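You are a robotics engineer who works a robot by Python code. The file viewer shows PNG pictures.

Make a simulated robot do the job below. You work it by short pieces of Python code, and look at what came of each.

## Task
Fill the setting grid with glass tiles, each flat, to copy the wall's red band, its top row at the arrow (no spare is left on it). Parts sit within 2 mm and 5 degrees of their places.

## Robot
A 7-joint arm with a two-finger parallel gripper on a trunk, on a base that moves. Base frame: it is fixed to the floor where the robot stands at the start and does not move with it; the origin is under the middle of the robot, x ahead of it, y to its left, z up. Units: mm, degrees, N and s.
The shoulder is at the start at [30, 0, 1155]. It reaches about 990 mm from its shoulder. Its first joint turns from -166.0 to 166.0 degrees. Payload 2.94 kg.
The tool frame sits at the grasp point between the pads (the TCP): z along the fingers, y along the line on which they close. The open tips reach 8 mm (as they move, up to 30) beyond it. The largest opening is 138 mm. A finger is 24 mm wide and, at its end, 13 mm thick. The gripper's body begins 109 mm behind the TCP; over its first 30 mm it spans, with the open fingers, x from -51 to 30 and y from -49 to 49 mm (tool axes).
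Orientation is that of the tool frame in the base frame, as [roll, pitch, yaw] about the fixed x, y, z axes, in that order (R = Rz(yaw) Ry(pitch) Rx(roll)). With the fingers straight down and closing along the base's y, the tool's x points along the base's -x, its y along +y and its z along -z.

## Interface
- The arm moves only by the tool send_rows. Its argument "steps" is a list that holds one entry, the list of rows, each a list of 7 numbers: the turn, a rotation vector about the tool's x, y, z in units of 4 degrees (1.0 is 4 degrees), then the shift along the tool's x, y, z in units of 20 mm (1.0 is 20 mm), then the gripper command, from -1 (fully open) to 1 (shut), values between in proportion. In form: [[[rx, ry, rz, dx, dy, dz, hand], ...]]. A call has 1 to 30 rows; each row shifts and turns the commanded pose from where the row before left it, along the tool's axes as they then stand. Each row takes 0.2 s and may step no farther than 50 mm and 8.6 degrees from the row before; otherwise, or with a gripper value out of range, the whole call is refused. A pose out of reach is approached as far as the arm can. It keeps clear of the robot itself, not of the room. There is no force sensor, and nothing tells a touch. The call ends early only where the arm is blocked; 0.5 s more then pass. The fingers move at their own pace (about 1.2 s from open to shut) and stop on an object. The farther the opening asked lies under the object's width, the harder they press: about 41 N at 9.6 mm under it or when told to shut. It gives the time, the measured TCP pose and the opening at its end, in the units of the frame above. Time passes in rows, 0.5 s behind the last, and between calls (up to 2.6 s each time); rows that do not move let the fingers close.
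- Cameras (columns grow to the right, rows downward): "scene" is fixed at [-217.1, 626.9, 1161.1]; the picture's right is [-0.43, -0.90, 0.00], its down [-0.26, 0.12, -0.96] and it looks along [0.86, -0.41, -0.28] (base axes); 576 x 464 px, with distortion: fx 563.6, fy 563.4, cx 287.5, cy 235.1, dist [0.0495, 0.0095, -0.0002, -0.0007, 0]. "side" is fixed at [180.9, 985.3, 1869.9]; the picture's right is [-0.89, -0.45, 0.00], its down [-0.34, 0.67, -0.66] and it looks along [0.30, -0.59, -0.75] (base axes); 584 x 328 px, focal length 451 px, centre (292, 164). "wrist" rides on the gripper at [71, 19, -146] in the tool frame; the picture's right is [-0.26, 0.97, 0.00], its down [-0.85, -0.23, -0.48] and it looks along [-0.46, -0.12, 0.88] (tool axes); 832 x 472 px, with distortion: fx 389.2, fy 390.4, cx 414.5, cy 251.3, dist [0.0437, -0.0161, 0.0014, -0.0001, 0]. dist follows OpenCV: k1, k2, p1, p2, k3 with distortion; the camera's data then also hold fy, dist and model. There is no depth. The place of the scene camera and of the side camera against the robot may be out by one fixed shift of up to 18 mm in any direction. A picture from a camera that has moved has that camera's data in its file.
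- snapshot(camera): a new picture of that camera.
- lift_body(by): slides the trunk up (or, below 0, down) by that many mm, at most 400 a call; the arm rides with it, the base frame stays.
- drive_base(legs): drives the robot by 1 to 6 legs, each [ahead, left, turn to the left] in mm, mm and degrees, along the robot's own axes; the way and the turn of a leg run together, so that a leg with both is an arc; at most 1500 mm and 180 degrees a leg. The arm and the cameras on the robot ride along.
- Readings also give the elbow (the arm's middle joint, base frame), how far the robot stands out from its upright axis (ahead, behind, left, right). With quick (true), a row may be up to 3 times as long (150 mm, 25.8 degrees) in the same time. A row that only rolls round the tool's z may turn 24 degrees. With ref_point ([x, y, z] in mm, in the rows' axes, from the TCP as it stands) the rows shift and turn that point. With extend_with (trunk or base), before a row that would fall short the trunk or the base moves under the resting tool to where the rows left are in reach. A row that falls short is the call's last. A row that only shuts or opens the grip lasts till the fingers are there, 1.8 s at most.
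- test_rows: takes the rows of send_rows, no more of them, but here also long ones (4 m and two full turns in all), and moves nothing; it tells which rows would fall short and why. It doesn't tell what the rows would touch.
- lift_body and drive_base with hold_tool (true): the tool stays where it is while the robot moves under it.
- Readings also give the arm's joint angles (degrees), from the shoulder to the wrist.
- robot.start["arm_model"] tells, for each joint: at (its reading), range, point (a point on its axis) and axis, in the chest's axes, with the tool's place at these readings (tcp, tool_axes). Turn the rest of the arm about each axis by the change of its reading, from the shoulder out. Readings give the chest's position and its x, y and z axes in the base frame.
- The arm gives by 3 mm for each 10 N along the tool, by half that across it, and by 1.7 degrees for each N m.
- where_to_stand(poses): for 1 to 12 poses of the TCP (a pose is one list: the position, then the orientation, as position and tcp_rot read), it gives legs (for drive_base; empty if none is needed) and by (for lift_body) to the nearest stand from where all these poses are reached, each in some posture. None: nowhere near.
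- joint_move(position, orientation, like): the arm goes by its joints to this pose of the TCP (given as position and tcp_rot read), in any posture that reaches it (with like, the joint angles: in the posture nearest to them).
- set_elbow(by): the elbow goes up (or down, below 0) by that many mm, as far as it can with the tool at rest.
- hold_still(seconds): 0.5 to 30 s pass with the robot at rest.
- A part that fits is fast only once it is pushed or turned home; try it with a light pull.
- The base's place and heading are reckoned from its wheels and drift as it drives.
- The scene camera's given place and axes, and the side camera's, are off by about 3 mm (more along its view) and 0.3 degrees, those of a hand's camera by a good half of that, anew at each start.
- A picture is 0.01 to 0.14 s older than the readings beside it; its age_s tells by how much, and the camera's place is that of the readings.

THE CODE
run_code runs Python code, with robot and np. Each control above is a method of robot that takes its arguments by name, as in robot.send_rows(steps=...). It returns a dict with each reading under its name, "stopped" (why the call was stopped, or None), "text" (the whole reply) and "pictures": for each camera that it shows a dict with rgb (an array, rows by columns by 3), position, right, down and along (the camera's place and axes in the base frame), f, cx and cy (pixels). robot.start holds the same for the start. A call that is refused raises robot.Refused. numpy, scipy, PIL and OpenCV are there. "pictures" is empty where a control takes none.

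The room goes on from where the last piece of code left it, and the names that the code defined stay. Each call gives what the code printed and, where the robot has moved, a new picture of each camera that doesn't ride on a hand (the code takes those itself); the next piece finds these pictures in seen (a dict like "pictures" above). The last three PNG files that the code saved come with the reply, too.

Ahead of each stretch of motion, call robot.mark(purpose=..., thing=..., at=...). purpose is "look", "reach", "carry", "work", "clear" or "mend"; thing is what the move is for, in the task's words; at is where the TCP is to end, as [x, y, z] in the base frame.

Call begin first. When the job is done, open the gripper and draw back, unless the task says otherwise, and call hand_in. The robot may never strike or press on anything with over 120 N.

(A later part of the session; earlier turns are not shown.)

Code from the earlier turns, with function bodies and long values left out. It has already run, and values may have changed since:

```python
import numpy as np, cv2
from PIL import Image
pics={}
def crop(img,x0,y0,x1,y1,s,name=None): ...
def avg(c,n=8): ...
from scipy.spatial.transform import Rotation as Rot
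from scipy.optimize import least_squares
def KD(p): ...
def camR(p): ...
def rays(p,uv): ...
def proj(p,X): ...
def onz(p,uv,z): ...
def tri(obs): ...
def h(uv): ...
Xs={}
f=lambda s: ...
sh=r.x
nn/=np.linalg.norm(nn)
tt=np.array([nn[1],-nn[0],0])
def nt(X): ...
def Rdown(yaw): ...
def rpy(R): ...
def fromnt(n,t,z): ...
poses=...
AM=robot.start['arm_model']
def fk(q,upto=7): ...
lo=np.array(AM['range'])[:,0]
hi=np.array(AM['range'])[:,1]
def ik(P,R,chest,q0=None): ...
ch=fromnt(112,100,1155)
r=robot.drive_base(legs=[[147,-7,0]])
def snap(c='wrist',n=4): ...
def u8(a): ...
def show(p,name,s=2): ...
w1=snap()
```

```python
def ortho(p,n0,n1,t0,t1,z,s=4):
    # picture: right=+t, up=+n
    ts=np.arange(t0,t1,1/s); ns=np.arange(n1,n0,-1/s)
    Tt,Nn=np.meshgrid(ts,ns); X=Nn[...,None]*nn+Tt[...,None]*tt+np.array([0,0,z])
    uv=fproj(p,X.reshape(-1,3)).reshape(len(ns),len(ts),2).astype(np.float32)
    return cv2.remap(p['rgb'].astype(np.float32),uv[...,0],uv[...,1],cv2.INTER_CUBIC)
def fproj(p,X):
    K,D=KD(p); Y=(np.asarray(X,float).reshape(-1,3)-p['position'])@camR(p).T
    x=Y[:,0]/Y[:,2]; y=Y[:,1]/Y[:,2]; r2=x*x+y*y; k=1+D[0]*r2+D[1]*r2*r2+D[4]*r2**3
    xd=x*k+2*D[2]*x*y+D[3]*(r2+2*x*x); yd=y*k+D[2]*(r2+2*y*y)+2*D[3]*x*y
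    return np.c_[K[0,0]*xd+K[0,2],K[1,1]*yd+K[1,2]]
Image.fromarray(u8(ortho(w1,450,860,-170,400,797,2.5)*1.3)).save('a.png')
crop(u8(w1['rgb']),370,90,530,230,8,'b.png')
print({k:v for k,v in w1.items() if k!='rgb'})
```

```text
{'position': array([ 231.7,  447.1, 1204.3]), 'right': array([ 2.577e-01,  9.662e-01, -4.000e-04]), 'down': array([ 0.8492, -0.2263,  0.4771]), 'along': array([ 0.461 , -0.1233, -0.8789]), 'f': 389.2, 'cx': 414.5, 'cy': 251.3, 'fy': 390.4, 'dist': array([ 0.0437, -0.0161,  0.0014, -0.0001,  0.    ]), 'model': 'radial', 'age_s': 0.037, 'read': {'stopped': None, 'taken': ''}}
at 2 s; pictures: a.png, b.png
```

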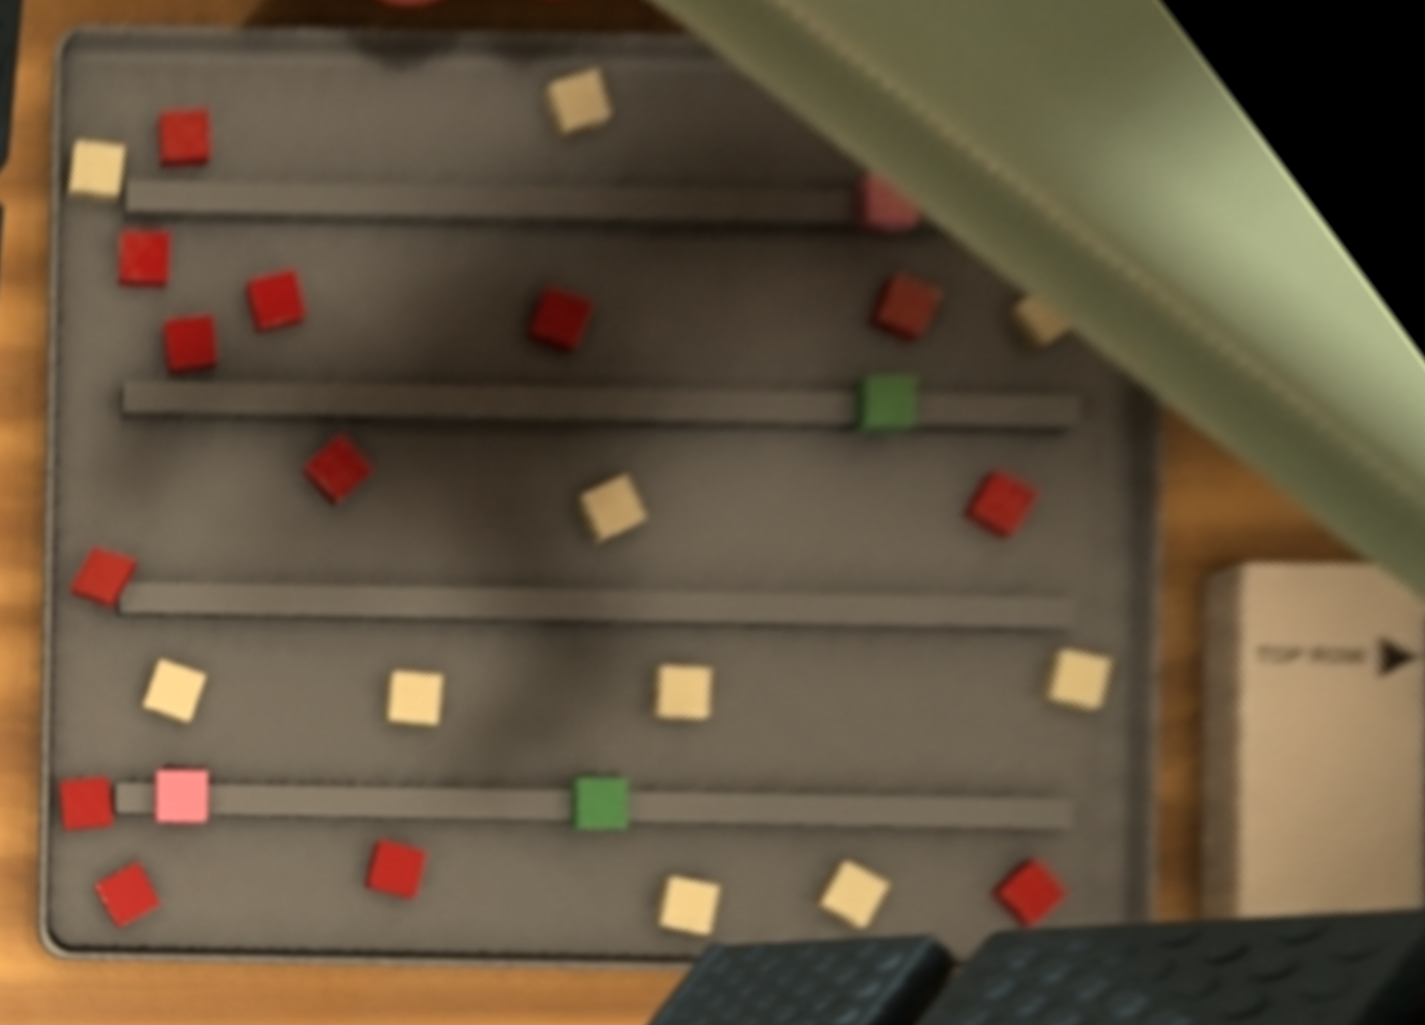

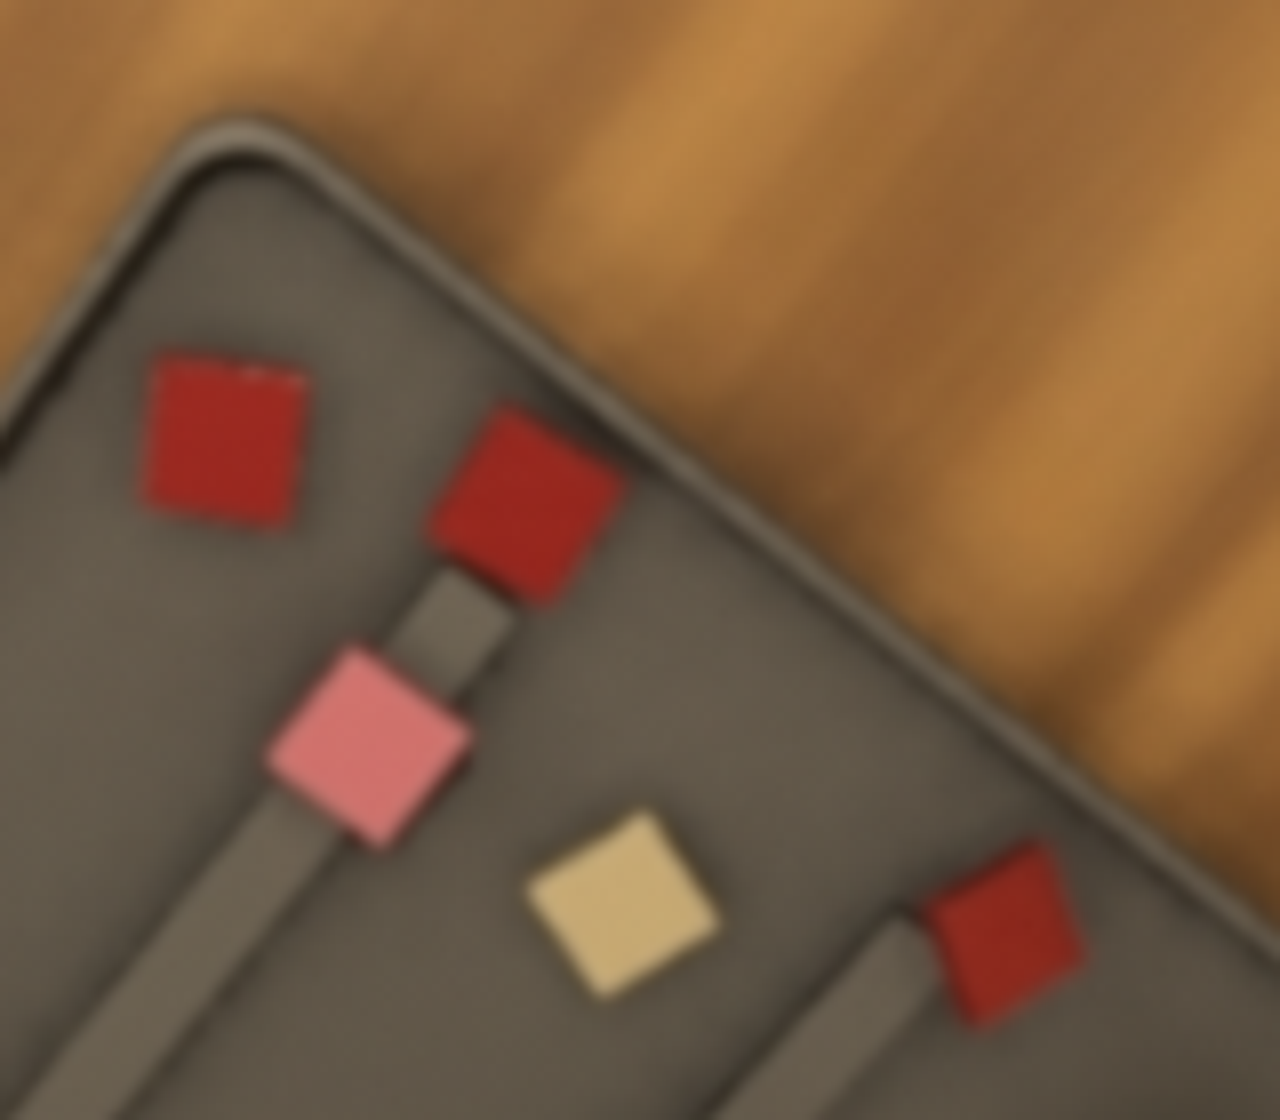

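```python
from scipy.special import ndtr
def quadcov(Q,pts,sig):
    c=Q.mean(0); ds=[]
    for i in range(4):
        a,b=Q[i],Q[(i+1)%4]; e=b-a; L=np.hypot(*e)+1e-9; nrm=np.array([-e[1],e[0]])/L
        if (c-a)@nrm<0: nrm=-nrm
        ds.append(ndtr(((pts-a)@nrm)/sig))
    return np.clip(ds[0]+ds[2]-1,0,1)*np.clip(ds[1]+ds[3]-1,0,1)
def Rz(a): return Rot.from_euler('z',a,degrees=True).as_matrix()
SQ=np.array([[1,1,0],[-1,1,0],[-1,-1,0],[1,-1,0.]])
def boxfaces(p,C,R,s,th=4.):
    top=C+(SQ*s/2)@R.T; bot=top-R[:,2]*th
    ut=fproj(p,top); ub=fproj(p,bot); F=[ut]; 
    for i in range(4):
        j=(i+1)%4; m=(top[i]+top[j])/2; out=m-C
        if out@(p['position']-m)>0: F.append(np.array([ut[i],ut[j],ub[j],ub[i]]))
    return F,top
def fit_tile(p,C0,yaw0=None,mask=None,s0=20.,margin=2.5,verbose=False,sig=1.0,freeS=True):
    C0=np.array(C0,float); img=p['rgb'].astype(float); H,Wd=img.shape[:2]
    def region(C,yaw,m):
        c=C+(SQ*(10+m))@Rz(yaw).T; uv=np.r_[fproj(p,c),fproj(p,c-[0,0,4])]
        M=np.zeros((H,Wd),np.uint8); cv2.fillConvexPoly(M,cv2.convexHull(np.round(uv).astype(np.int32)),1)
        if mask is not None: M&=mask
        v,u=np.nonzero(M); return np.c_[u,v].astype(float),img[v,u]
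    def res(x,pts,val):
        F,_=boxfaces(p,np.array([x[0],x[1],C0[2]]),Rz(x[2]),x[3] if freeS else s0)
        cs=[quadcov(Q,pts,x[4]) for Q in F]; bg=1-np.clip(sum(cs),0,1); d=(pts-pts.mean(0))/20
        A=np.c_[np.array(cs).T,bg,bg[:,None]*d,cs[0][:,None]*d]
        reg=[]
        for i in range(1,len(cs)):
            e=np.zeros(A.shape[1]); e[i]=1; e[0]=-0.6; reg.append(e*0.7)
        A2=np.r_[A,np.array(reg).reshape(-1,A.shape[1])]; v2=np.r_[val,np.zeros((len(reg),3))]
        co=np.linalg.lstsq(A2,v2,rcond=None)[0]; return (A@co-val).ravel()
    best=None
    if yaw0 is None:
        pts,val=region(C0,0,7)
        for y in [0,22,45,67]:
            r=least_squares(res,[C0[0],C0[1],y,s0,1.5],args=(pts,val),max_nfev=15,diff_step=None,x_scale=[1,1,5,1,.3])
            if best is None or r.cost<best.cost: best=r
        x=best.x
    else:
        pts,val=region(C0,yaw0,margin+2); x=least_squares(res,[C0[0],C0[1],yaw0,s0,sig+.3],args=(pts,val),max_nfev=20,x_scale=[1,1,5,1,.3]).x
    pts,val=region(np.array([x[0],x[1],C0[2]]),x[2],margin)
    r=least_squares(res,x,args=(pts,val),loss='soft_l1',f_scale=6,max_nfev=30,x_scale=[1,1,5,1,.3]); x=r.x
    return dict(C=np.array([x[0],x[1],C0[2]]),yaw=x[2],s=x[3],sig=x[4],rms=np.sqrt(np.mean(r.fun**2)))
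def wrap90(a,ref=0): return (a-ref+45)%90-45+ref
AZ=np.degrees(np.arctan2(nn[1],nn[0]))
TL={}
for k in Xs:
    C=Xs[k]+sh; C[2]=803 if k[0] in 'pg' else 797
    if k in('r14','c9','p2'): TL[k]=dict(C=C,yaw=None); continue
    f_=fit_tile(w1,C); TL[k]=f_
    print(k,nt(f_['C']),(f_['C']-C).round(1),round(wrap90(f_['yaw']-AZ),1),round(f_['s'],2),round(f_['sig'],2),round(f_['rms'],1))

class St: pass
st=St(); st.P=np.array(r['position'] if 'position' in r else [301.2,427.1,1057.8]); st.R=Rot.from_euler('xyz',[179.9,0,-179.9],degrees=True).as_matrix(); st.g=-1.
st.P=np.array([301.2,427.1,1057.8]); st.log=[]
def gcmd(op): return float(np.clip(1-op/69.,-1,1))
def mkrows(poses):
    P,R=st.P.copy(),st.R.copy(); rows=[]
    for p,r_,g in poses:
        rv=np.degrees(Rot.from_matrix(R.T@r_).as_rotvec())/4; d=R.T@(p-P)/20
        rows.append([float(v) for v in (*rv,*d,g)]); P,R=p,r_
    return rows
def send(poses,test=False):
    rows=mkrows(poses)
    if test: return robot.test_rows(steps=[rows])
    r=robot.send_rows(steps=[rows]); st.P,st.R,st.g=np.array(poses[-1][0],float),poses[-1][1],poses[-1][2]
    st.m=np.array(r['position']); st.mR=Rot.from_euler('xyz',r['tcp_rot'],degrees=True).as_matrix(); st.op=r['opening']; st.r=r
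    er=np.degrees(Rot.from_matrix(st.mR@st.R.T).as_rotvec())
    st.log.append((st.P.copy(),st.R.copy(),st.m.copy(),st.mR.copy(),st.op))
    print(f"t={r['time']} rows={len(rows)} nt={nt(st.m)} err={(st.m-st.P).round(1)} rot err={er.round(2)} op={st.op} q={r['joint angles']}",('STOPPED '+str(r['stopped'])) if r['stopped'] else '')
    return r
def path(pts,R1=None,g1=None,vmax=42,acc=14,rwin=(0,1),gwin=(0,1),rad=40,wmax=7.5):
    """smooth rows from the commanded pose through pts (corners rounded)"""
    Pn=[st.P]+[np.array(p,float) for p in pts]; R1=st.R if R1 is None else R1; g1=st.g if g1 is None else g1
    cur=[Pn[0]]
    for i in range(1,len(Pn)-1):
        a,b,c=Pn[i-1],Pn[i],Pn[i+1]; la,lc=np.linalg.norm(b-a),np.linalg.norm(c-b)
        ra=min(rad,la*(0.5 if i>1 else .8)); rc=min(rad,lc*(0.5 if i<len(Pn)-2 else .8))
        A=b+(a-b)/la*ra; Cc=b+(c-b)/lc*rc
        cur+=[(1-u)**2*A+2*u*(1-u)*b+u*u*Cc for u in np.linspace(0,1,15)]
    cur.append(Pn[-1]); cur=np.array(cur); s=np.r_[0,np.cumsum(np.linalg.norm(np.diff(cur,axis=0),axis=1))]; L=s[-1]
    rv=Rot.from_matrix(st.R.T@R1).as_rotvec(); ang=np.degrees(np.linalg.norm(rv))
    for N in range(1,31):
        k=np.arange(N)+.5; v=np.minimum(np.minimum(k,N-k)*acc,vmax)
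        if v.sum()<L and N<30: continue
        u=np.cumsum(v)/v.sum(); tau=(np.arange(N)+1)/N
        w=np.clip((tau-rwin[0])/(rwin[1]-rwin[0]),0,1); w=0.5*w+0.5*(3*w*w-2*w**3)
        if np.max(np.diff(np.r_[0,w]))*ang<=wmax: break
    out=[]
    for ui,wi,ti in zip(u,w,tau):
        p=np.array([np.interp(ui*L,s,cur[:,j]) for j in range(3)]); gi=np.clip((ti-gwin[0])/(gwin[1]-gwin[0]),0,1)
        out.append((p,st.R@Rot.from_rotvec(rv*wi).as_matrix(),st.g+(g1-st.g)*gi))
    return out
```

```text
r1 [ 502.3 -119.   797. ] [3.4 0.7 0. ] 28.7 19.53 1.46 3.2
r2 [ 539.1 -135.8  797. ] [3.9 1.9 0. ] 5.6 20.17 1.67 6.2
r3 [ 630.1 -128.7  797. ] [6.2 1.6 0. ] -23.5 18.91 1.44 5.7
r4 [512.5 -11.4 797. ] [4.6 0.7 0. ] -14.5 19.43 1.32 2.9
r5 [672.5 -34.7 797. ] [4.9 1.2 0. ] 43.2 19.44 1.27 2.6
r6 [722.8 -94.  797. ] [5.1 0.5 0. ] 6.3 19.91 1.41 3.1
r7 [740.  -59.6 797. ] [4.6 1.2 0. ] 14.1 19.61 1.31 2.4
r8 [ 757.5 -112.4  797. ] [4.9 1.6 0. ] -3.3 19.33 1.27 3.7
r9 [806.  -96.2 797. ] [3.6 2.2 0. ] 3.0 19.22 1.24 2.5
r10 [503.3 243.1 797. ] [ 4.2 -0.3  0. ] 44.9 19.24 1.1 3.2
r11 [733.  54. 797.] [4.9 0.8 0. ] -18.8 19.44 1.19 1.9
r12 [659.2 231.4 797. ] [ 5.8 -0.4  0. ] -30.6 19.12 1.04 2.3
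r13 [738.2 193.  797. ] [ 5.6 -0.6  0. ] -22.3 19.65 0.99 2.0
c1 [ 584.2 -100.1  797. ] [4.6 0.7 0. ] -19.3 19.59 0.83 3.0
c2 [581.  -4. 797.] [5.2 0.1 0. ] -5.3 19.98 0.88 2.4
c3 [583.3 103.5 797. ] [ 6.2 -0.7  0. ] -3.0 20.24 0.91 2.4
c4 [498.  105.8 797. ] [3.4 0.2 0. ] -11.5 20.03 0.87 3.0
c5 [502.6 171.8 797. ] [3.  0.7 0. ] -29.3 20.23 0.89 3.6
c6 [657.4  75.5 797. ] [4.3 0.8 0. ] 24.4 19.69 0.86 2.6
c7 [ 793.3 -131.3  797. ] [5. 2. 0.] -7.3 19.79 0.89 5.0
c8 [588.8 262.1 797. ] [ 4.4 -1.1  0. ] -12.9 20.27 0.91 2.4
p1 [540.4 -98.9 803. ] [2.4 1.6 0. ] -0.5 19.85 0.95 5.0
g1 [537.3  66.8 803. ] [ 4.5 -1.   0. ] -0.2 19.81 0.83 4.2
g2 [696.3 180.4 803. ] [ 7.8 -1.   0. ] -0.1 21.06 1.11 2.4
c10 [819.9  62.  797. ] [3.7 0.8 0. ] 17.7 20.14 0.87 2.3
at 2 s; pictures: none, as the robot has not moved
```

```python
C=TL['r12']['C']; yaw=wrap90(TL['r12']['yaw'],20)
robot.mark(purpose='reach',thing='red tile',at=[float(C[0]),float(C[1]),824.])
ps=path([[C[0],C[1],930]],Rdown(yaw),gcmd(30))
print(send(ps,test=True)['text'])
r=send(ps); print(r['text'])
w2=snap(); show(w2,'a.png'); s2=snap('scene')
Image.fromarray(u8(ortho(w2,450,660,300,560,804,5)*1.5)).save('b.png')
```

```text
every row is in reach
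t=4.8 rows=14 nt=[659.7 231.8 930.9] err=[ 0.7 -0.   0.9] rot err=[-0.23  0.17  0.09] op=30.5 q=[-8.3, 42.0, 24.6, 92.2, -21.2, 50.9, 33.2] 
time: 4.8
position: [661.1, 227.9, 930.9]
tcp_rot: [-179.8, -0.2, -172.1]
opening: 30.5
joint angles: [-8.3, 42.0, 24.6, 92.2, -21.2, 50.9, 33.2]
elbow: [438.1, 46.1, 1401.0]
joints allow a turn about the tool's z of: [190.0, -230.0]
trunk travel left (down, up): [-375.0, 79.0]
robot x, y, heading: [149.5, -5.8, 0.2]
stands out: [569.0, 283.0, 286.0, 283.0]
chest position: [147.2, -6.8, 1154.2]
chest axes: [[1.0, 0.0022, 0.0001], [-0.0022, 1.0, -0.0001], [-0.0001, 0.0001, 1.0]]
at 5 s; pictures: scene, side, a.png, b.png
```

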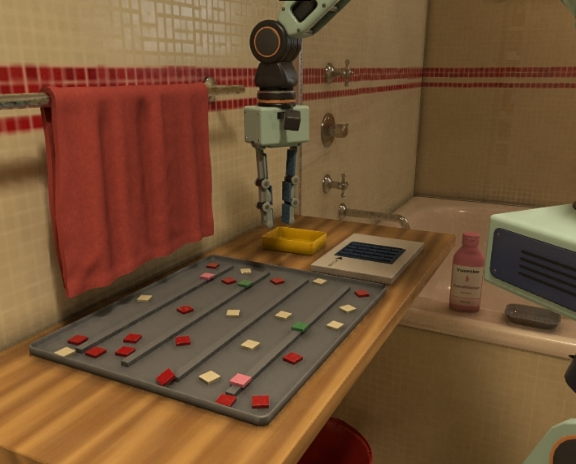

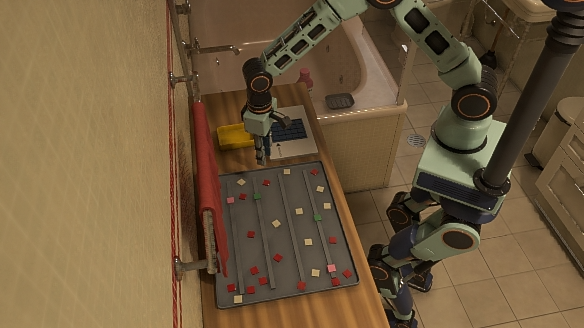

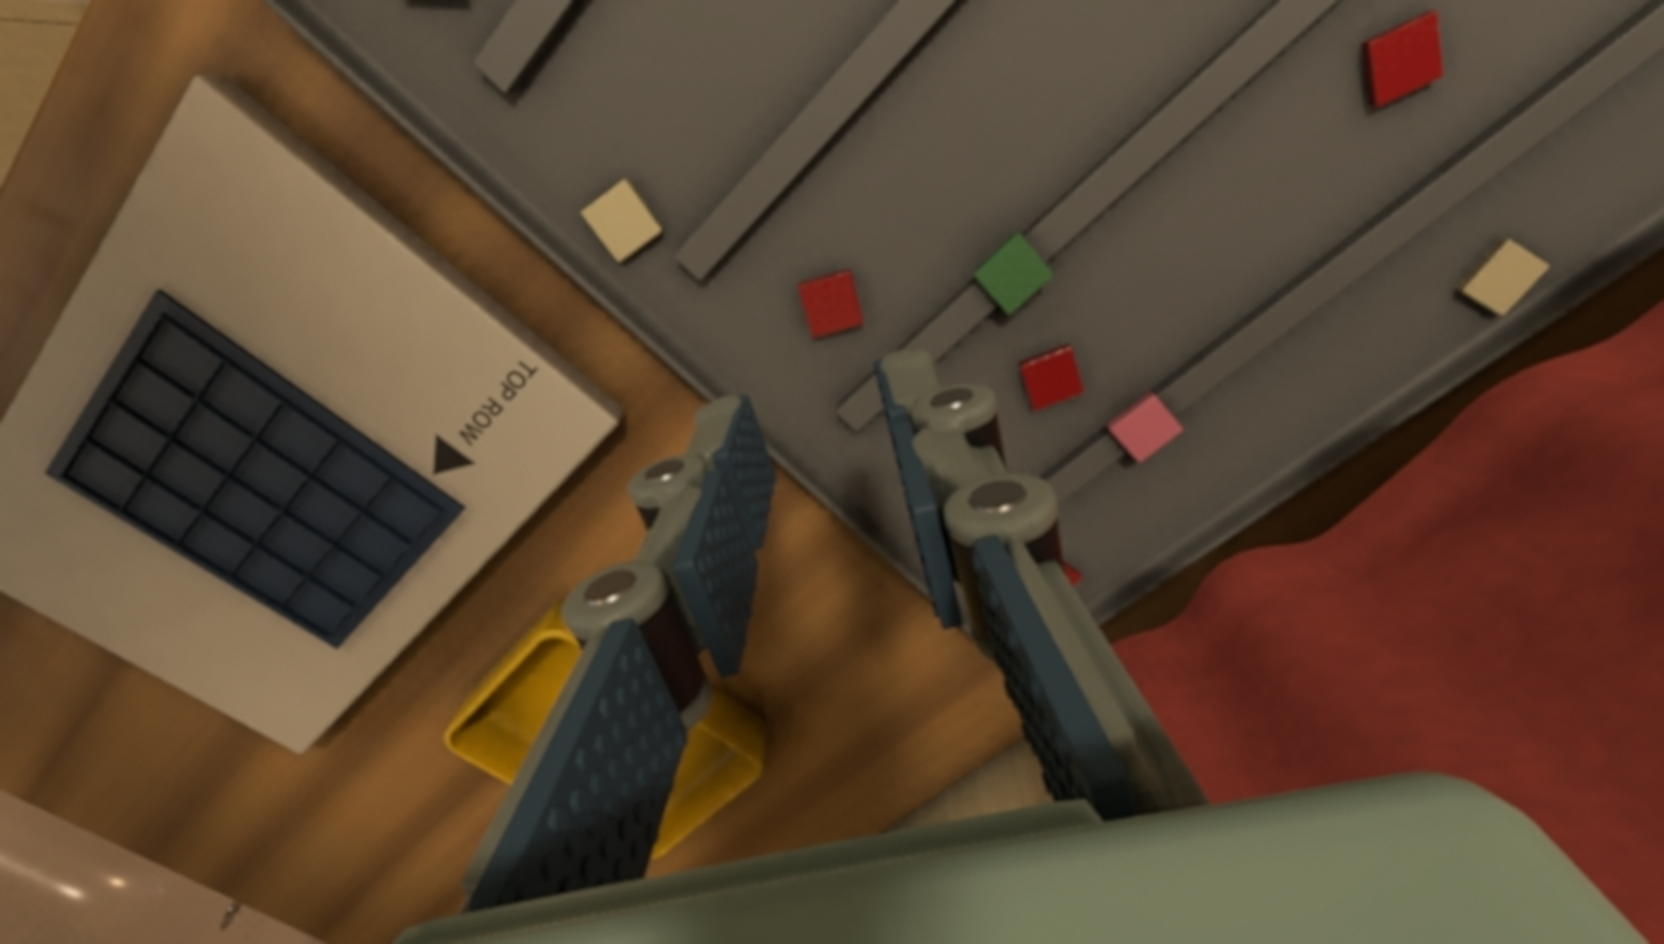

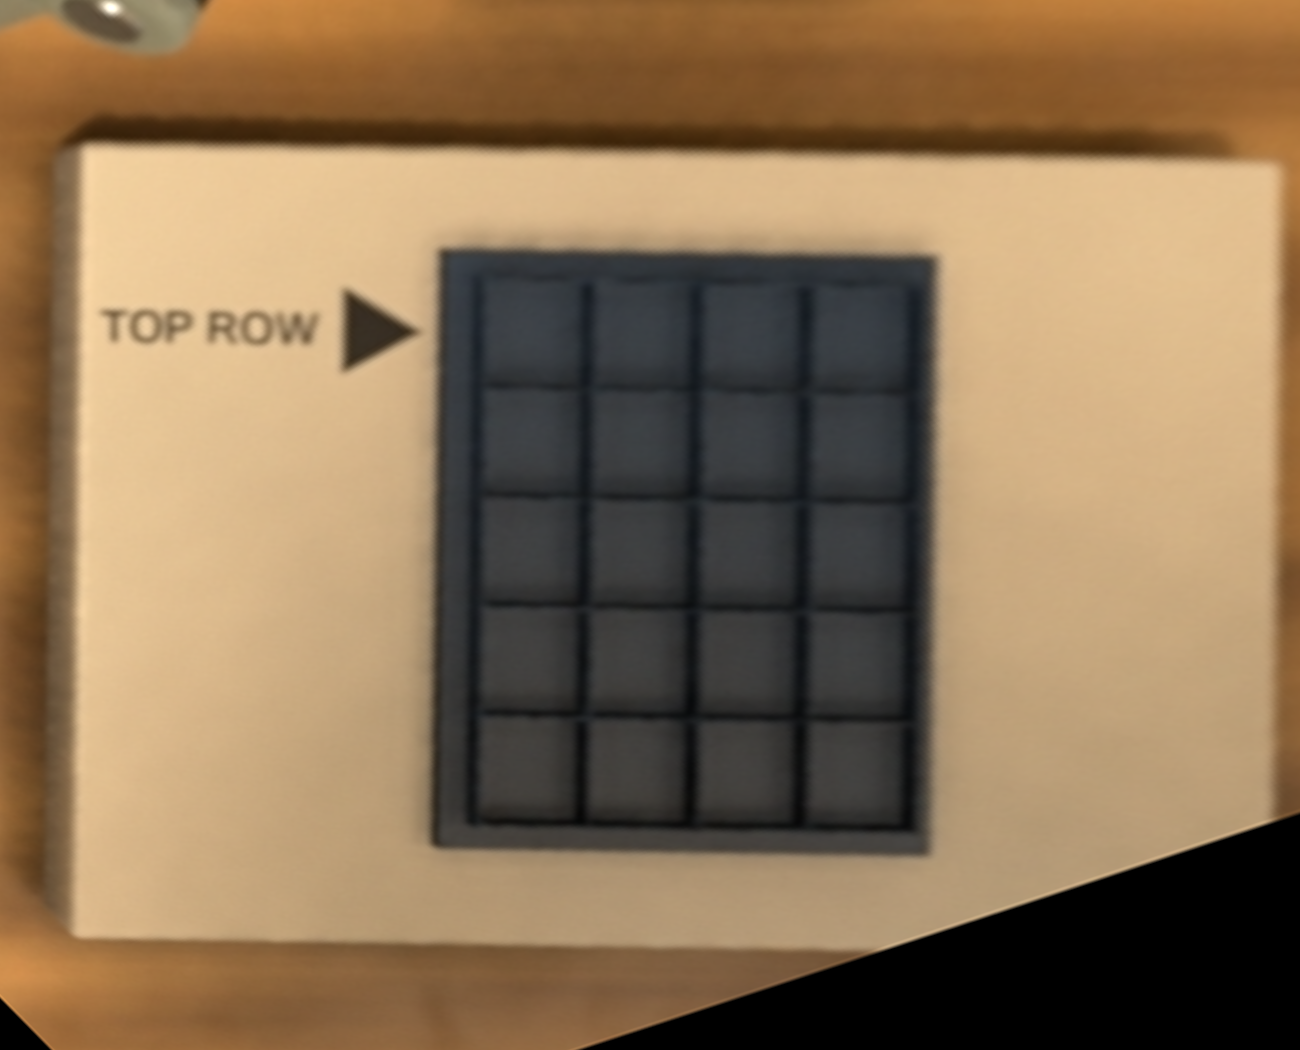

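```python
s2=snap('scene',10); s2s=dict(s2); s2s['position']=s2['position']+sh
def wall(p,n,t0,t1,z0,z1,s=3):
    ts=np.arange(t0,t1,1/s); zs=np.arange(z1,z0,-1/s); Tt,Zz=np.meshgrid(ts,zs)
    X=n*nn+Tt[...,None]*tt+Zz[...,None]*np.array([0,0,1.])
    uv=fproj(p,X.reshape(-1,3)).reshape(len(zs),len(ts),2).astype(np.float32)
    return cv2.remap(p['rgb'].astype(np.float32),uv[...,0],uv[...,1],cv2.INTER_CUBIC)
Image.fromarray(u8(wall(s2s,890,-180,520,980,1230,2)*1.4)).save('a.png')
w2=snap('wrist',10)
crop(u8(w2['rgb']*1.6),320,160,500,300,8,'b.png')
crop(u8(255*(w2['rgb']/255*3.2)),15,135,240,330,6,'c.png')
```

```text
at 5 s; pictures: a.png, b.png, c.png
```

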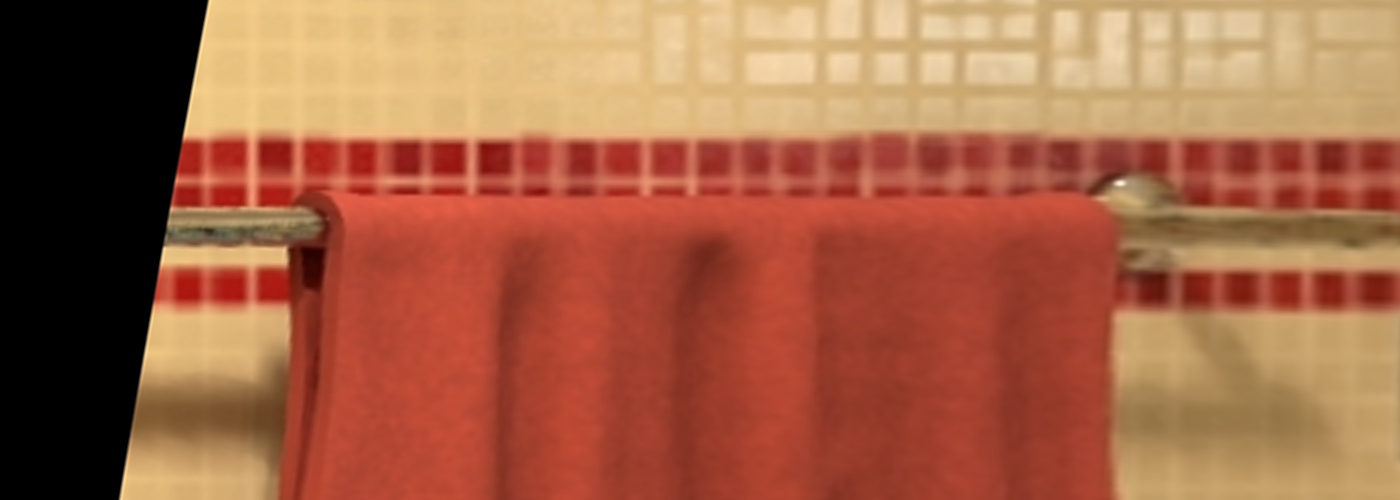

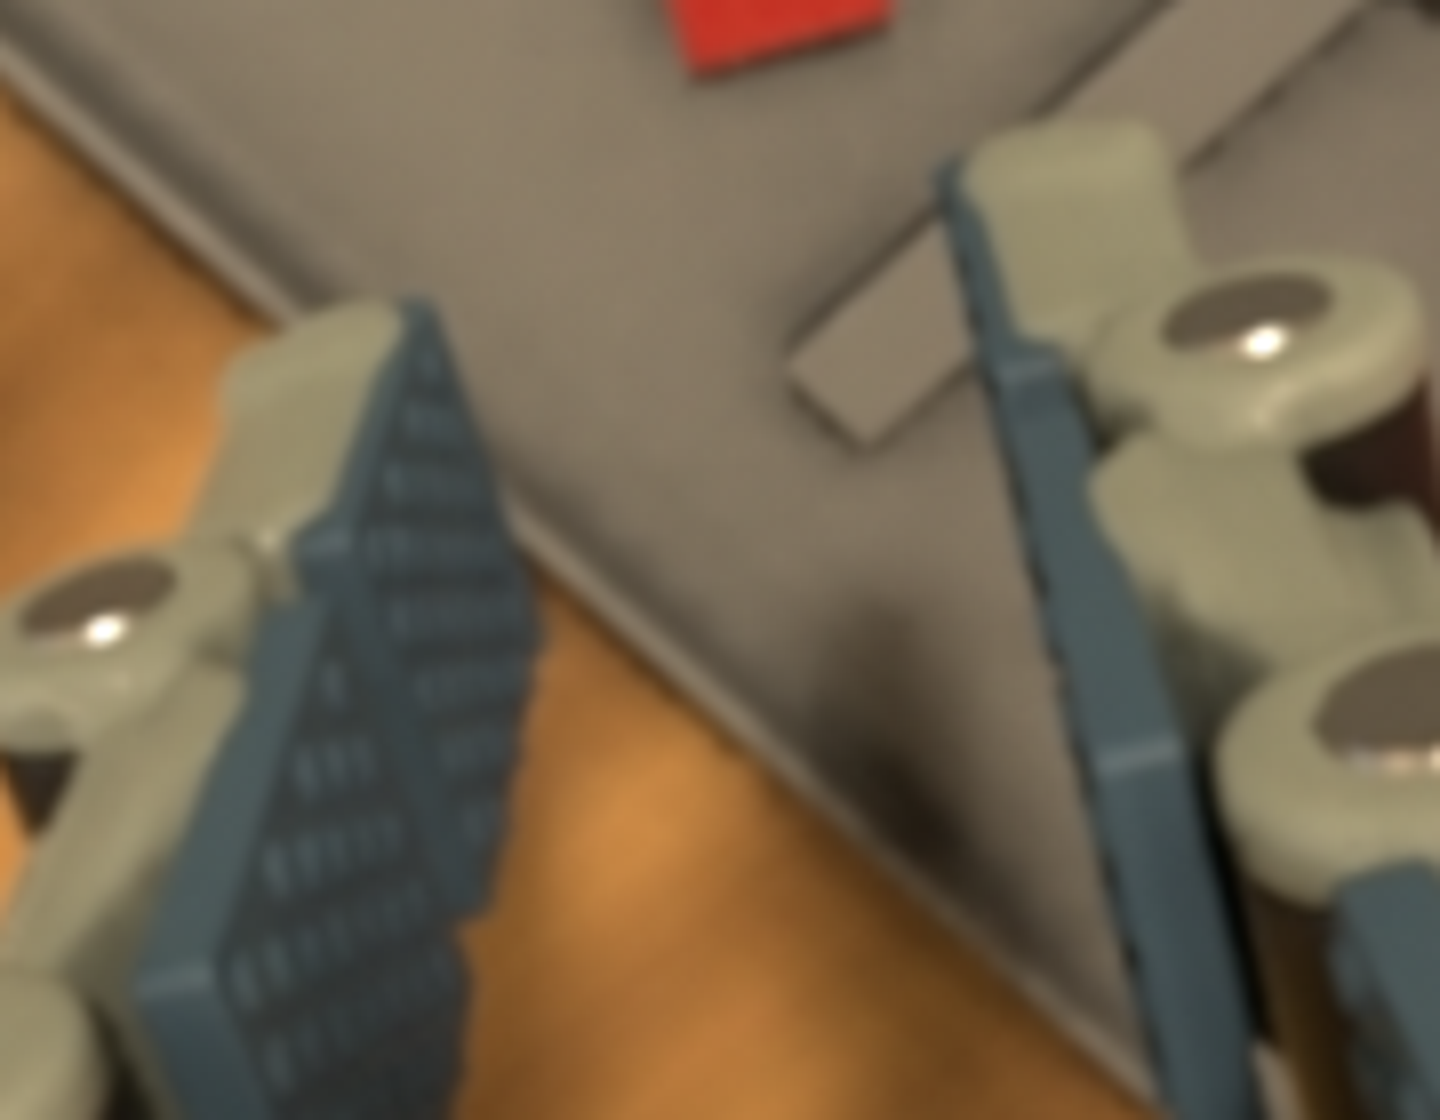

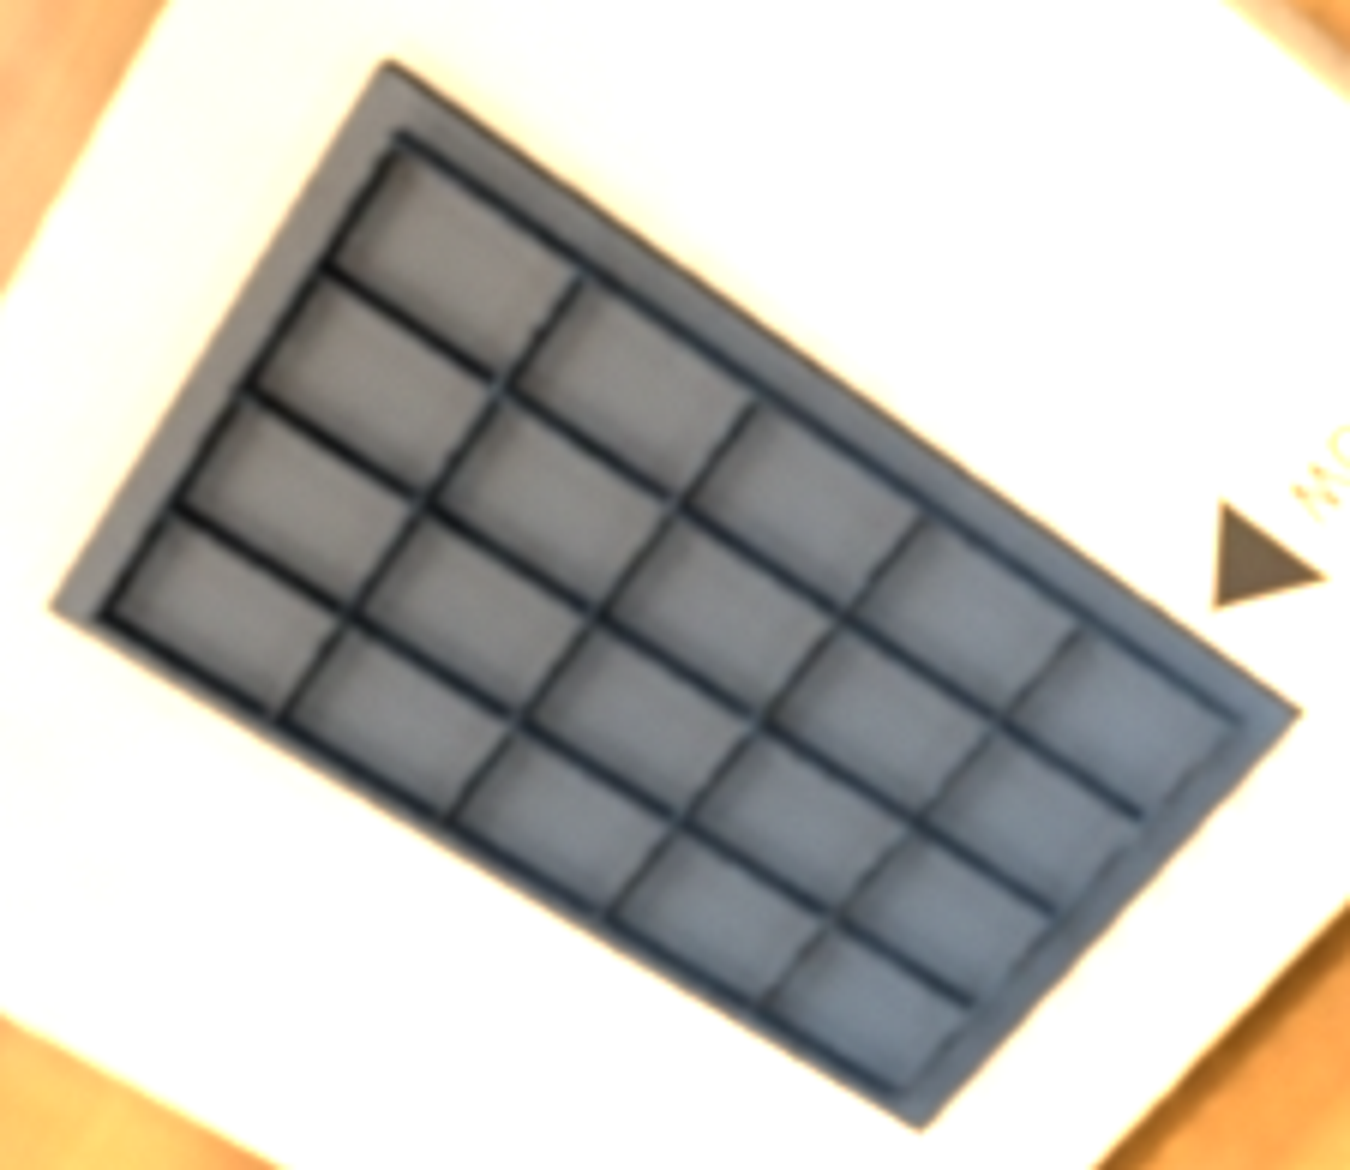

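```python
for p,P,ro in [(pics['wrist'],[155.6,432.1,1058.0],[179.9,0,180]),(w1,[301.2,427.1,1057.8],[179.9,0,-179.9]),(w2,[661.1,227.9,930.9],[-179.8,-.2,-172.1])]:
    R=Rot.from_euler('xyz',ro,degrees=True).as_matrix()
    print((R.T@(p['position']-P)).round(2),(camR(p)@R).round(4).tolist())
print(st.r['position'],st.r['tcp_rot'],st.r['joint angles'])
for i in range(3):
    p=robot.snapshot(camera='wrist'); print(p['text'],p['pictures']['wrist']['position'],p['pictures']['wrist']['along'])
for k in ['r12','r13','r11','c8','c10','g2']:
    f_=fit_tile(w2,TL[k]['C'],TL[k]['yaw']); 
    X,e=tri([(w1,fproj(w1,TL[k]['C'])[0]),(w2,fproj(w2,f_['C'])[0])])
    print(k,nt(f_['C']),(f_['C']-TL[k]['C']).round(1),round(wrap90(f_['yaw']-AZ),1),round(f_['s'],2),round(f_['sig'],2),round(f_['rms'],1),'tri',nt(X),e)
```

```text
[  70.7    20.65 -145.76] [[-0.2605, 0.9655, 0.0019], [-0.8492, -0.2282, -0.4762], [-0.4593, -0.1257, 0.8793]]
[  69.46   20.38 -146.46] [[-0.2594, 0.9658, 0.0021], [-0.8488, -0.2269, -0.4775], [-0.4607, -0.1256, 0.8786]]
[  68.67   19.75 -146.03] [[-0.2626, 0.9649, 0.0013], [-0.8497, -0.2306, -0.4742], [-0.4573, -0.1256, 0.8804]]
[661.1, 227.9, 930.9] [-179.8, -0.2, -172.1] [-8.3, 42.0, 24.6, 92.2, -21.2, 50.9, 33.2]
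taken [ 590.8  238.6 1077.1] [ 0.4676 -0.065  -0.8816]
taken [ 590.8  238.6 1077.1] [ 0.4676 -0.065  -0.8816]
taken [ 590.8  238.6 1077.1] [ 0.4676 -0.065  -0.8816]
r12 [658.8 230.2 797. ] [-1.   0.6  0. ] -30.3 19.45 1.45 4.2 tri [658.5 230.  798.3] [array([-0., -0.]), array([0., 0.])]
r13 [737.1 192.4 797. ] [-1.2 -0.3  0. ] -24.0 19.75 1.52 5.1 tri [737.3 192.3 797.6] [array([-0.3, -0.2]), array([0.5, 0.3])]
r11 [733.2  54.7 797. ] [ 0.7 -0.4  0. ] -20.3 19.73 1.83 5.4 tri [733.5  54.4 796.3] [array([0., 0.]), array([-0.1, -0. ])]
c8 [588.3 260.3 797. ] [-1.5  1.1  0. ] -12.7 19.35 0.81 5.1 tri [588.3 259.8 798.9] [array([ 0.1, -0. ]), array([-0.3, -0.1])]
c10 [819.7  62.2 797. ] [ 0.  -0.2  0. ] 17.0 19.78 1.05 7.4 tri [820.   62.1 796.8] [array([-0., -0.]), array([0.1, 0.1])]
g2 [697.2 182.2 803. ] [ 1.8 -0.8  0. ] -4.4 24.38 2.61 9.9 tri [697.6 182.2 801.1] [array([0.1, 0.1]), array([-0.2, -0.1])]
at 5 s; pictures: none, as the robot has not moved
```

```python
def intool(p,P,R):
    q=dict(p); q['position']=R.T@(p['position']-P)
    for k in('right','down','along'): q[k]=R.T@p[k]
    return q
wt=intool(w2,st.P,st.R); print(wt['position'].round(2),camR(wt).round(4))
for uv in [(373.3,196.7),(436.8,180.2),(387,234.5)]:
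    d=rays(wt,uv)[0]
    for z in(26,28,30,32): print(uv,z,(wt['position']+d*(z-wt['position'][2])/d[2]).round(1))
im=crop(u8(s2['rgb']*1.4),245,170,315,240,14)
from PIL import ImageDraw
dr=ImageDraw.Draw(im); s2s['position']=s2['position']+sh+[4.8,0.7,0]
for y in(-15.25,15.25):
  for x in(-12,12):
    u=(fproj(s2s,st.P+st.R@[x,y,30])[0]+.5-[245,170])*14; dr.ellipse([*(u-3),*(u+3)],fill=(255,0,255))
im.save('a.png')
Image.fromarray(u8(ortho(w2,540,840,150,320,795,5)*1.8)).save('b.png')
```

```text
[  67.48   20.03 -147.1 ] [[-0.261   0.9653  0.0056]
 [-0.8517 -0.2276 -0.4721]
 [-0.4544 -0.128   0.8815]]
(373.3, 196.7) 26 [ 11.2 -16.2  26. ]
(373.3, 196.7) 28 [ 10.6 -16.6  28. ]
(373.3, 196.7) 30 [  9.9 -17.   30. ]
(373.3, 196.7) 32 [  9.3 -17.5  32. ]
(436.8, 180.2) 26 [11.2 14.4 26. ]
(436.8, 180.2) 28 [10.6 14.4 28. ]
(436.8, 180.2) 30 [ 9.9 14.3 30. ]
(436.8, 180.2) 32 [ 9.3 14.2 32. ]
(387, 234.5) 26 [ -9.2 -15.8  26. ]
(387, 234.5) 28 [-10.1 -16.2  28. ]
(387, 234.5) 30 [-11.  -16.6  30. ]
(387, 234.5) 32 [-11.9 -17.   32. ]
at 5 s; pictures: a.png, b.png
```

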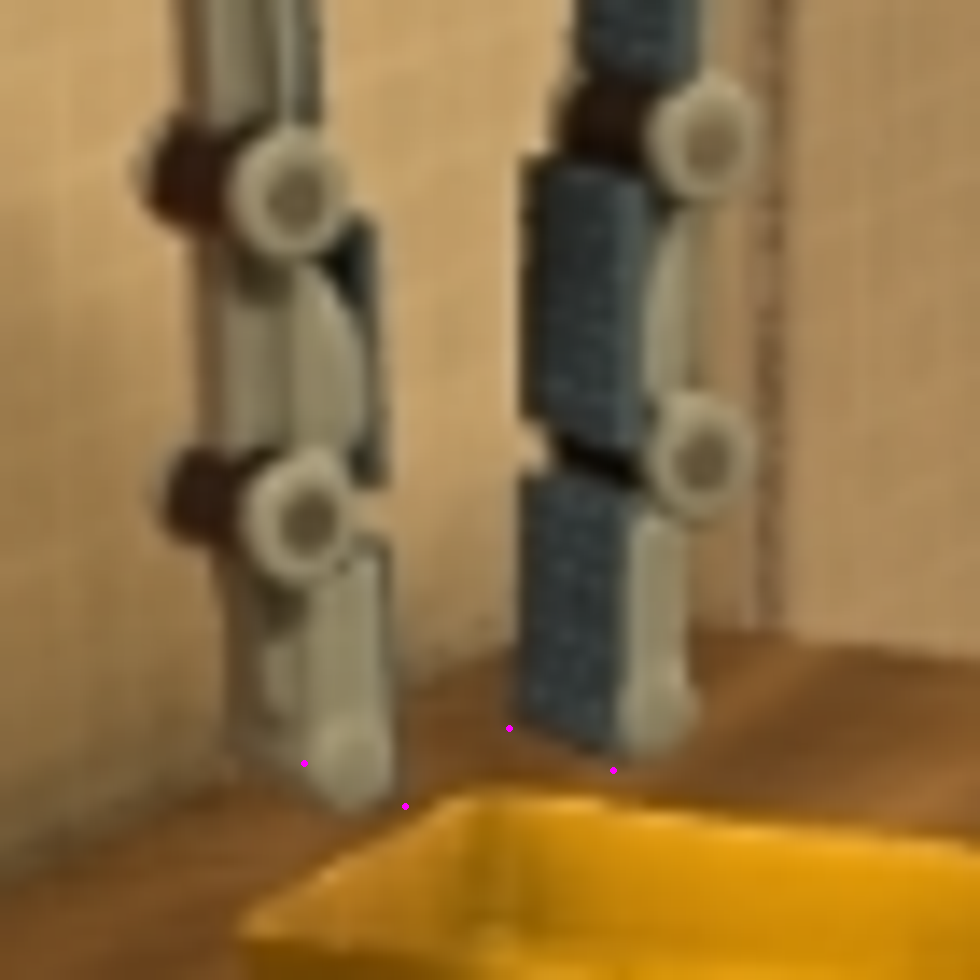

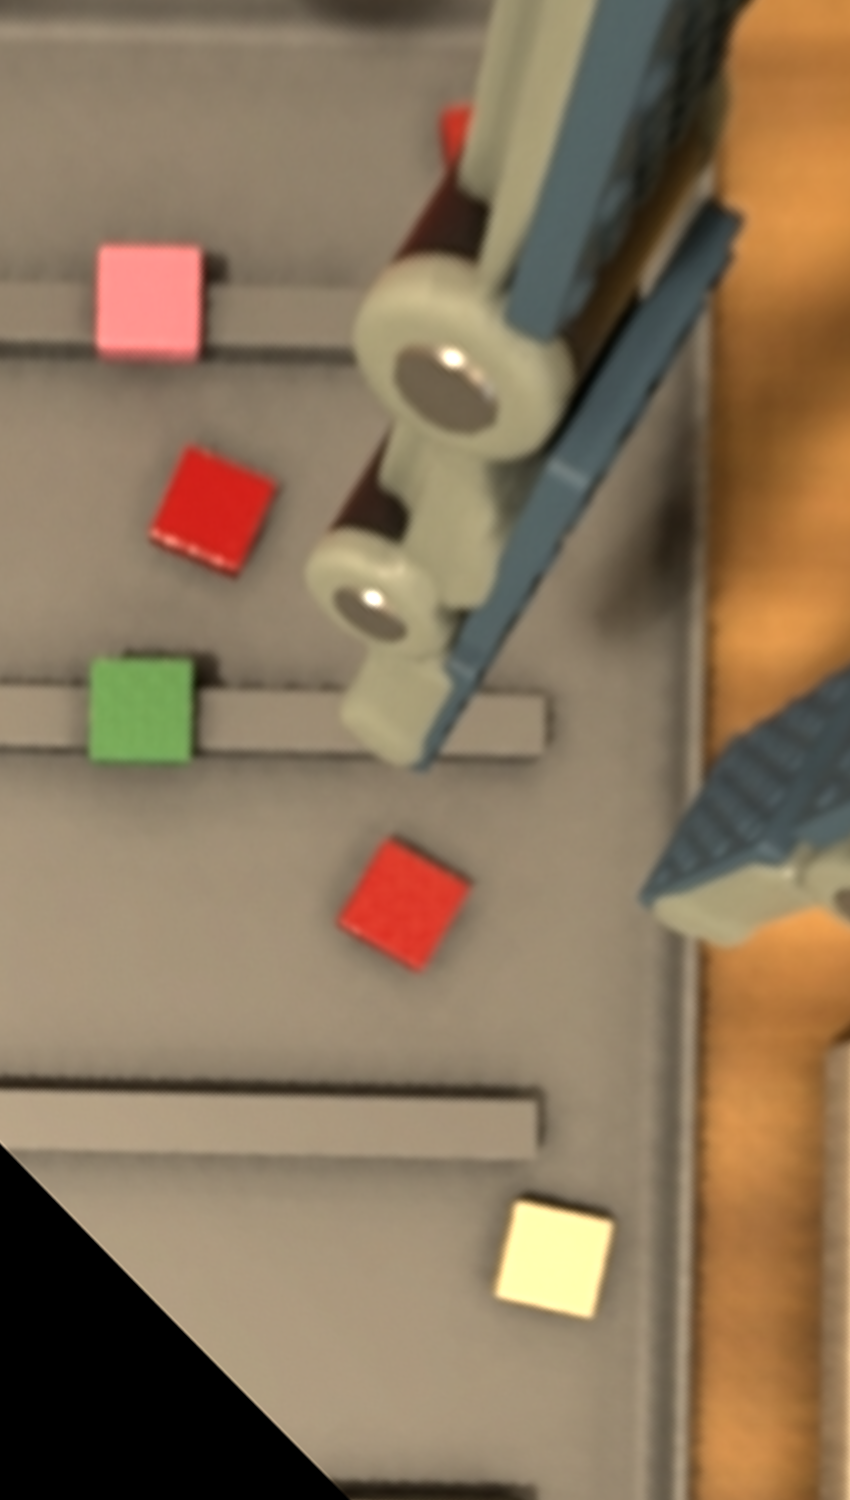

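```python
w2['cmd']=(st.P.copy(),st.R.copy())
f_=fit_tile(w2,np.r_[TL['r12']['C'][:2],797.7],TL['r12']['yaw']); C=f_['C']+st.R@np.array([0,1.,0])
r=send(path([[C[0],C[1],827]],Rdown(wrap90(f_['yaw'],8)),vmax=30,acc=10))
w3=snap('wrist',6); w3['cmd']=(st.P.copy(),st.R.copy()); show(w3,'a.png')
wt=intool(w3,st.P,st.R); print(wt['position'].round(2),camR(wt).round(4))
crop(u8(w3['rgb']*1.6),320,130,500,270,8,'b.png')
```

```text
t=6.6 rows=7 nt=[659.7 228.5 827.4] err=[-0.   0.9  0.4] rot err=[-0.23  0.17 -0.21] op=30.5 q=[-12.1, 52.4, 19.7, 92.2, -24.7, 40.1, 36.0] 
[  69.31   20.62 -146.3 ] [[-0.2651  0.9642  0.0051]
 [-0.8507 -0.2314 -0.472 ]
 [-0.4539 -0.1295  0.8816]]
at 7 s; pictures: scene, side, a.png, b.png
```

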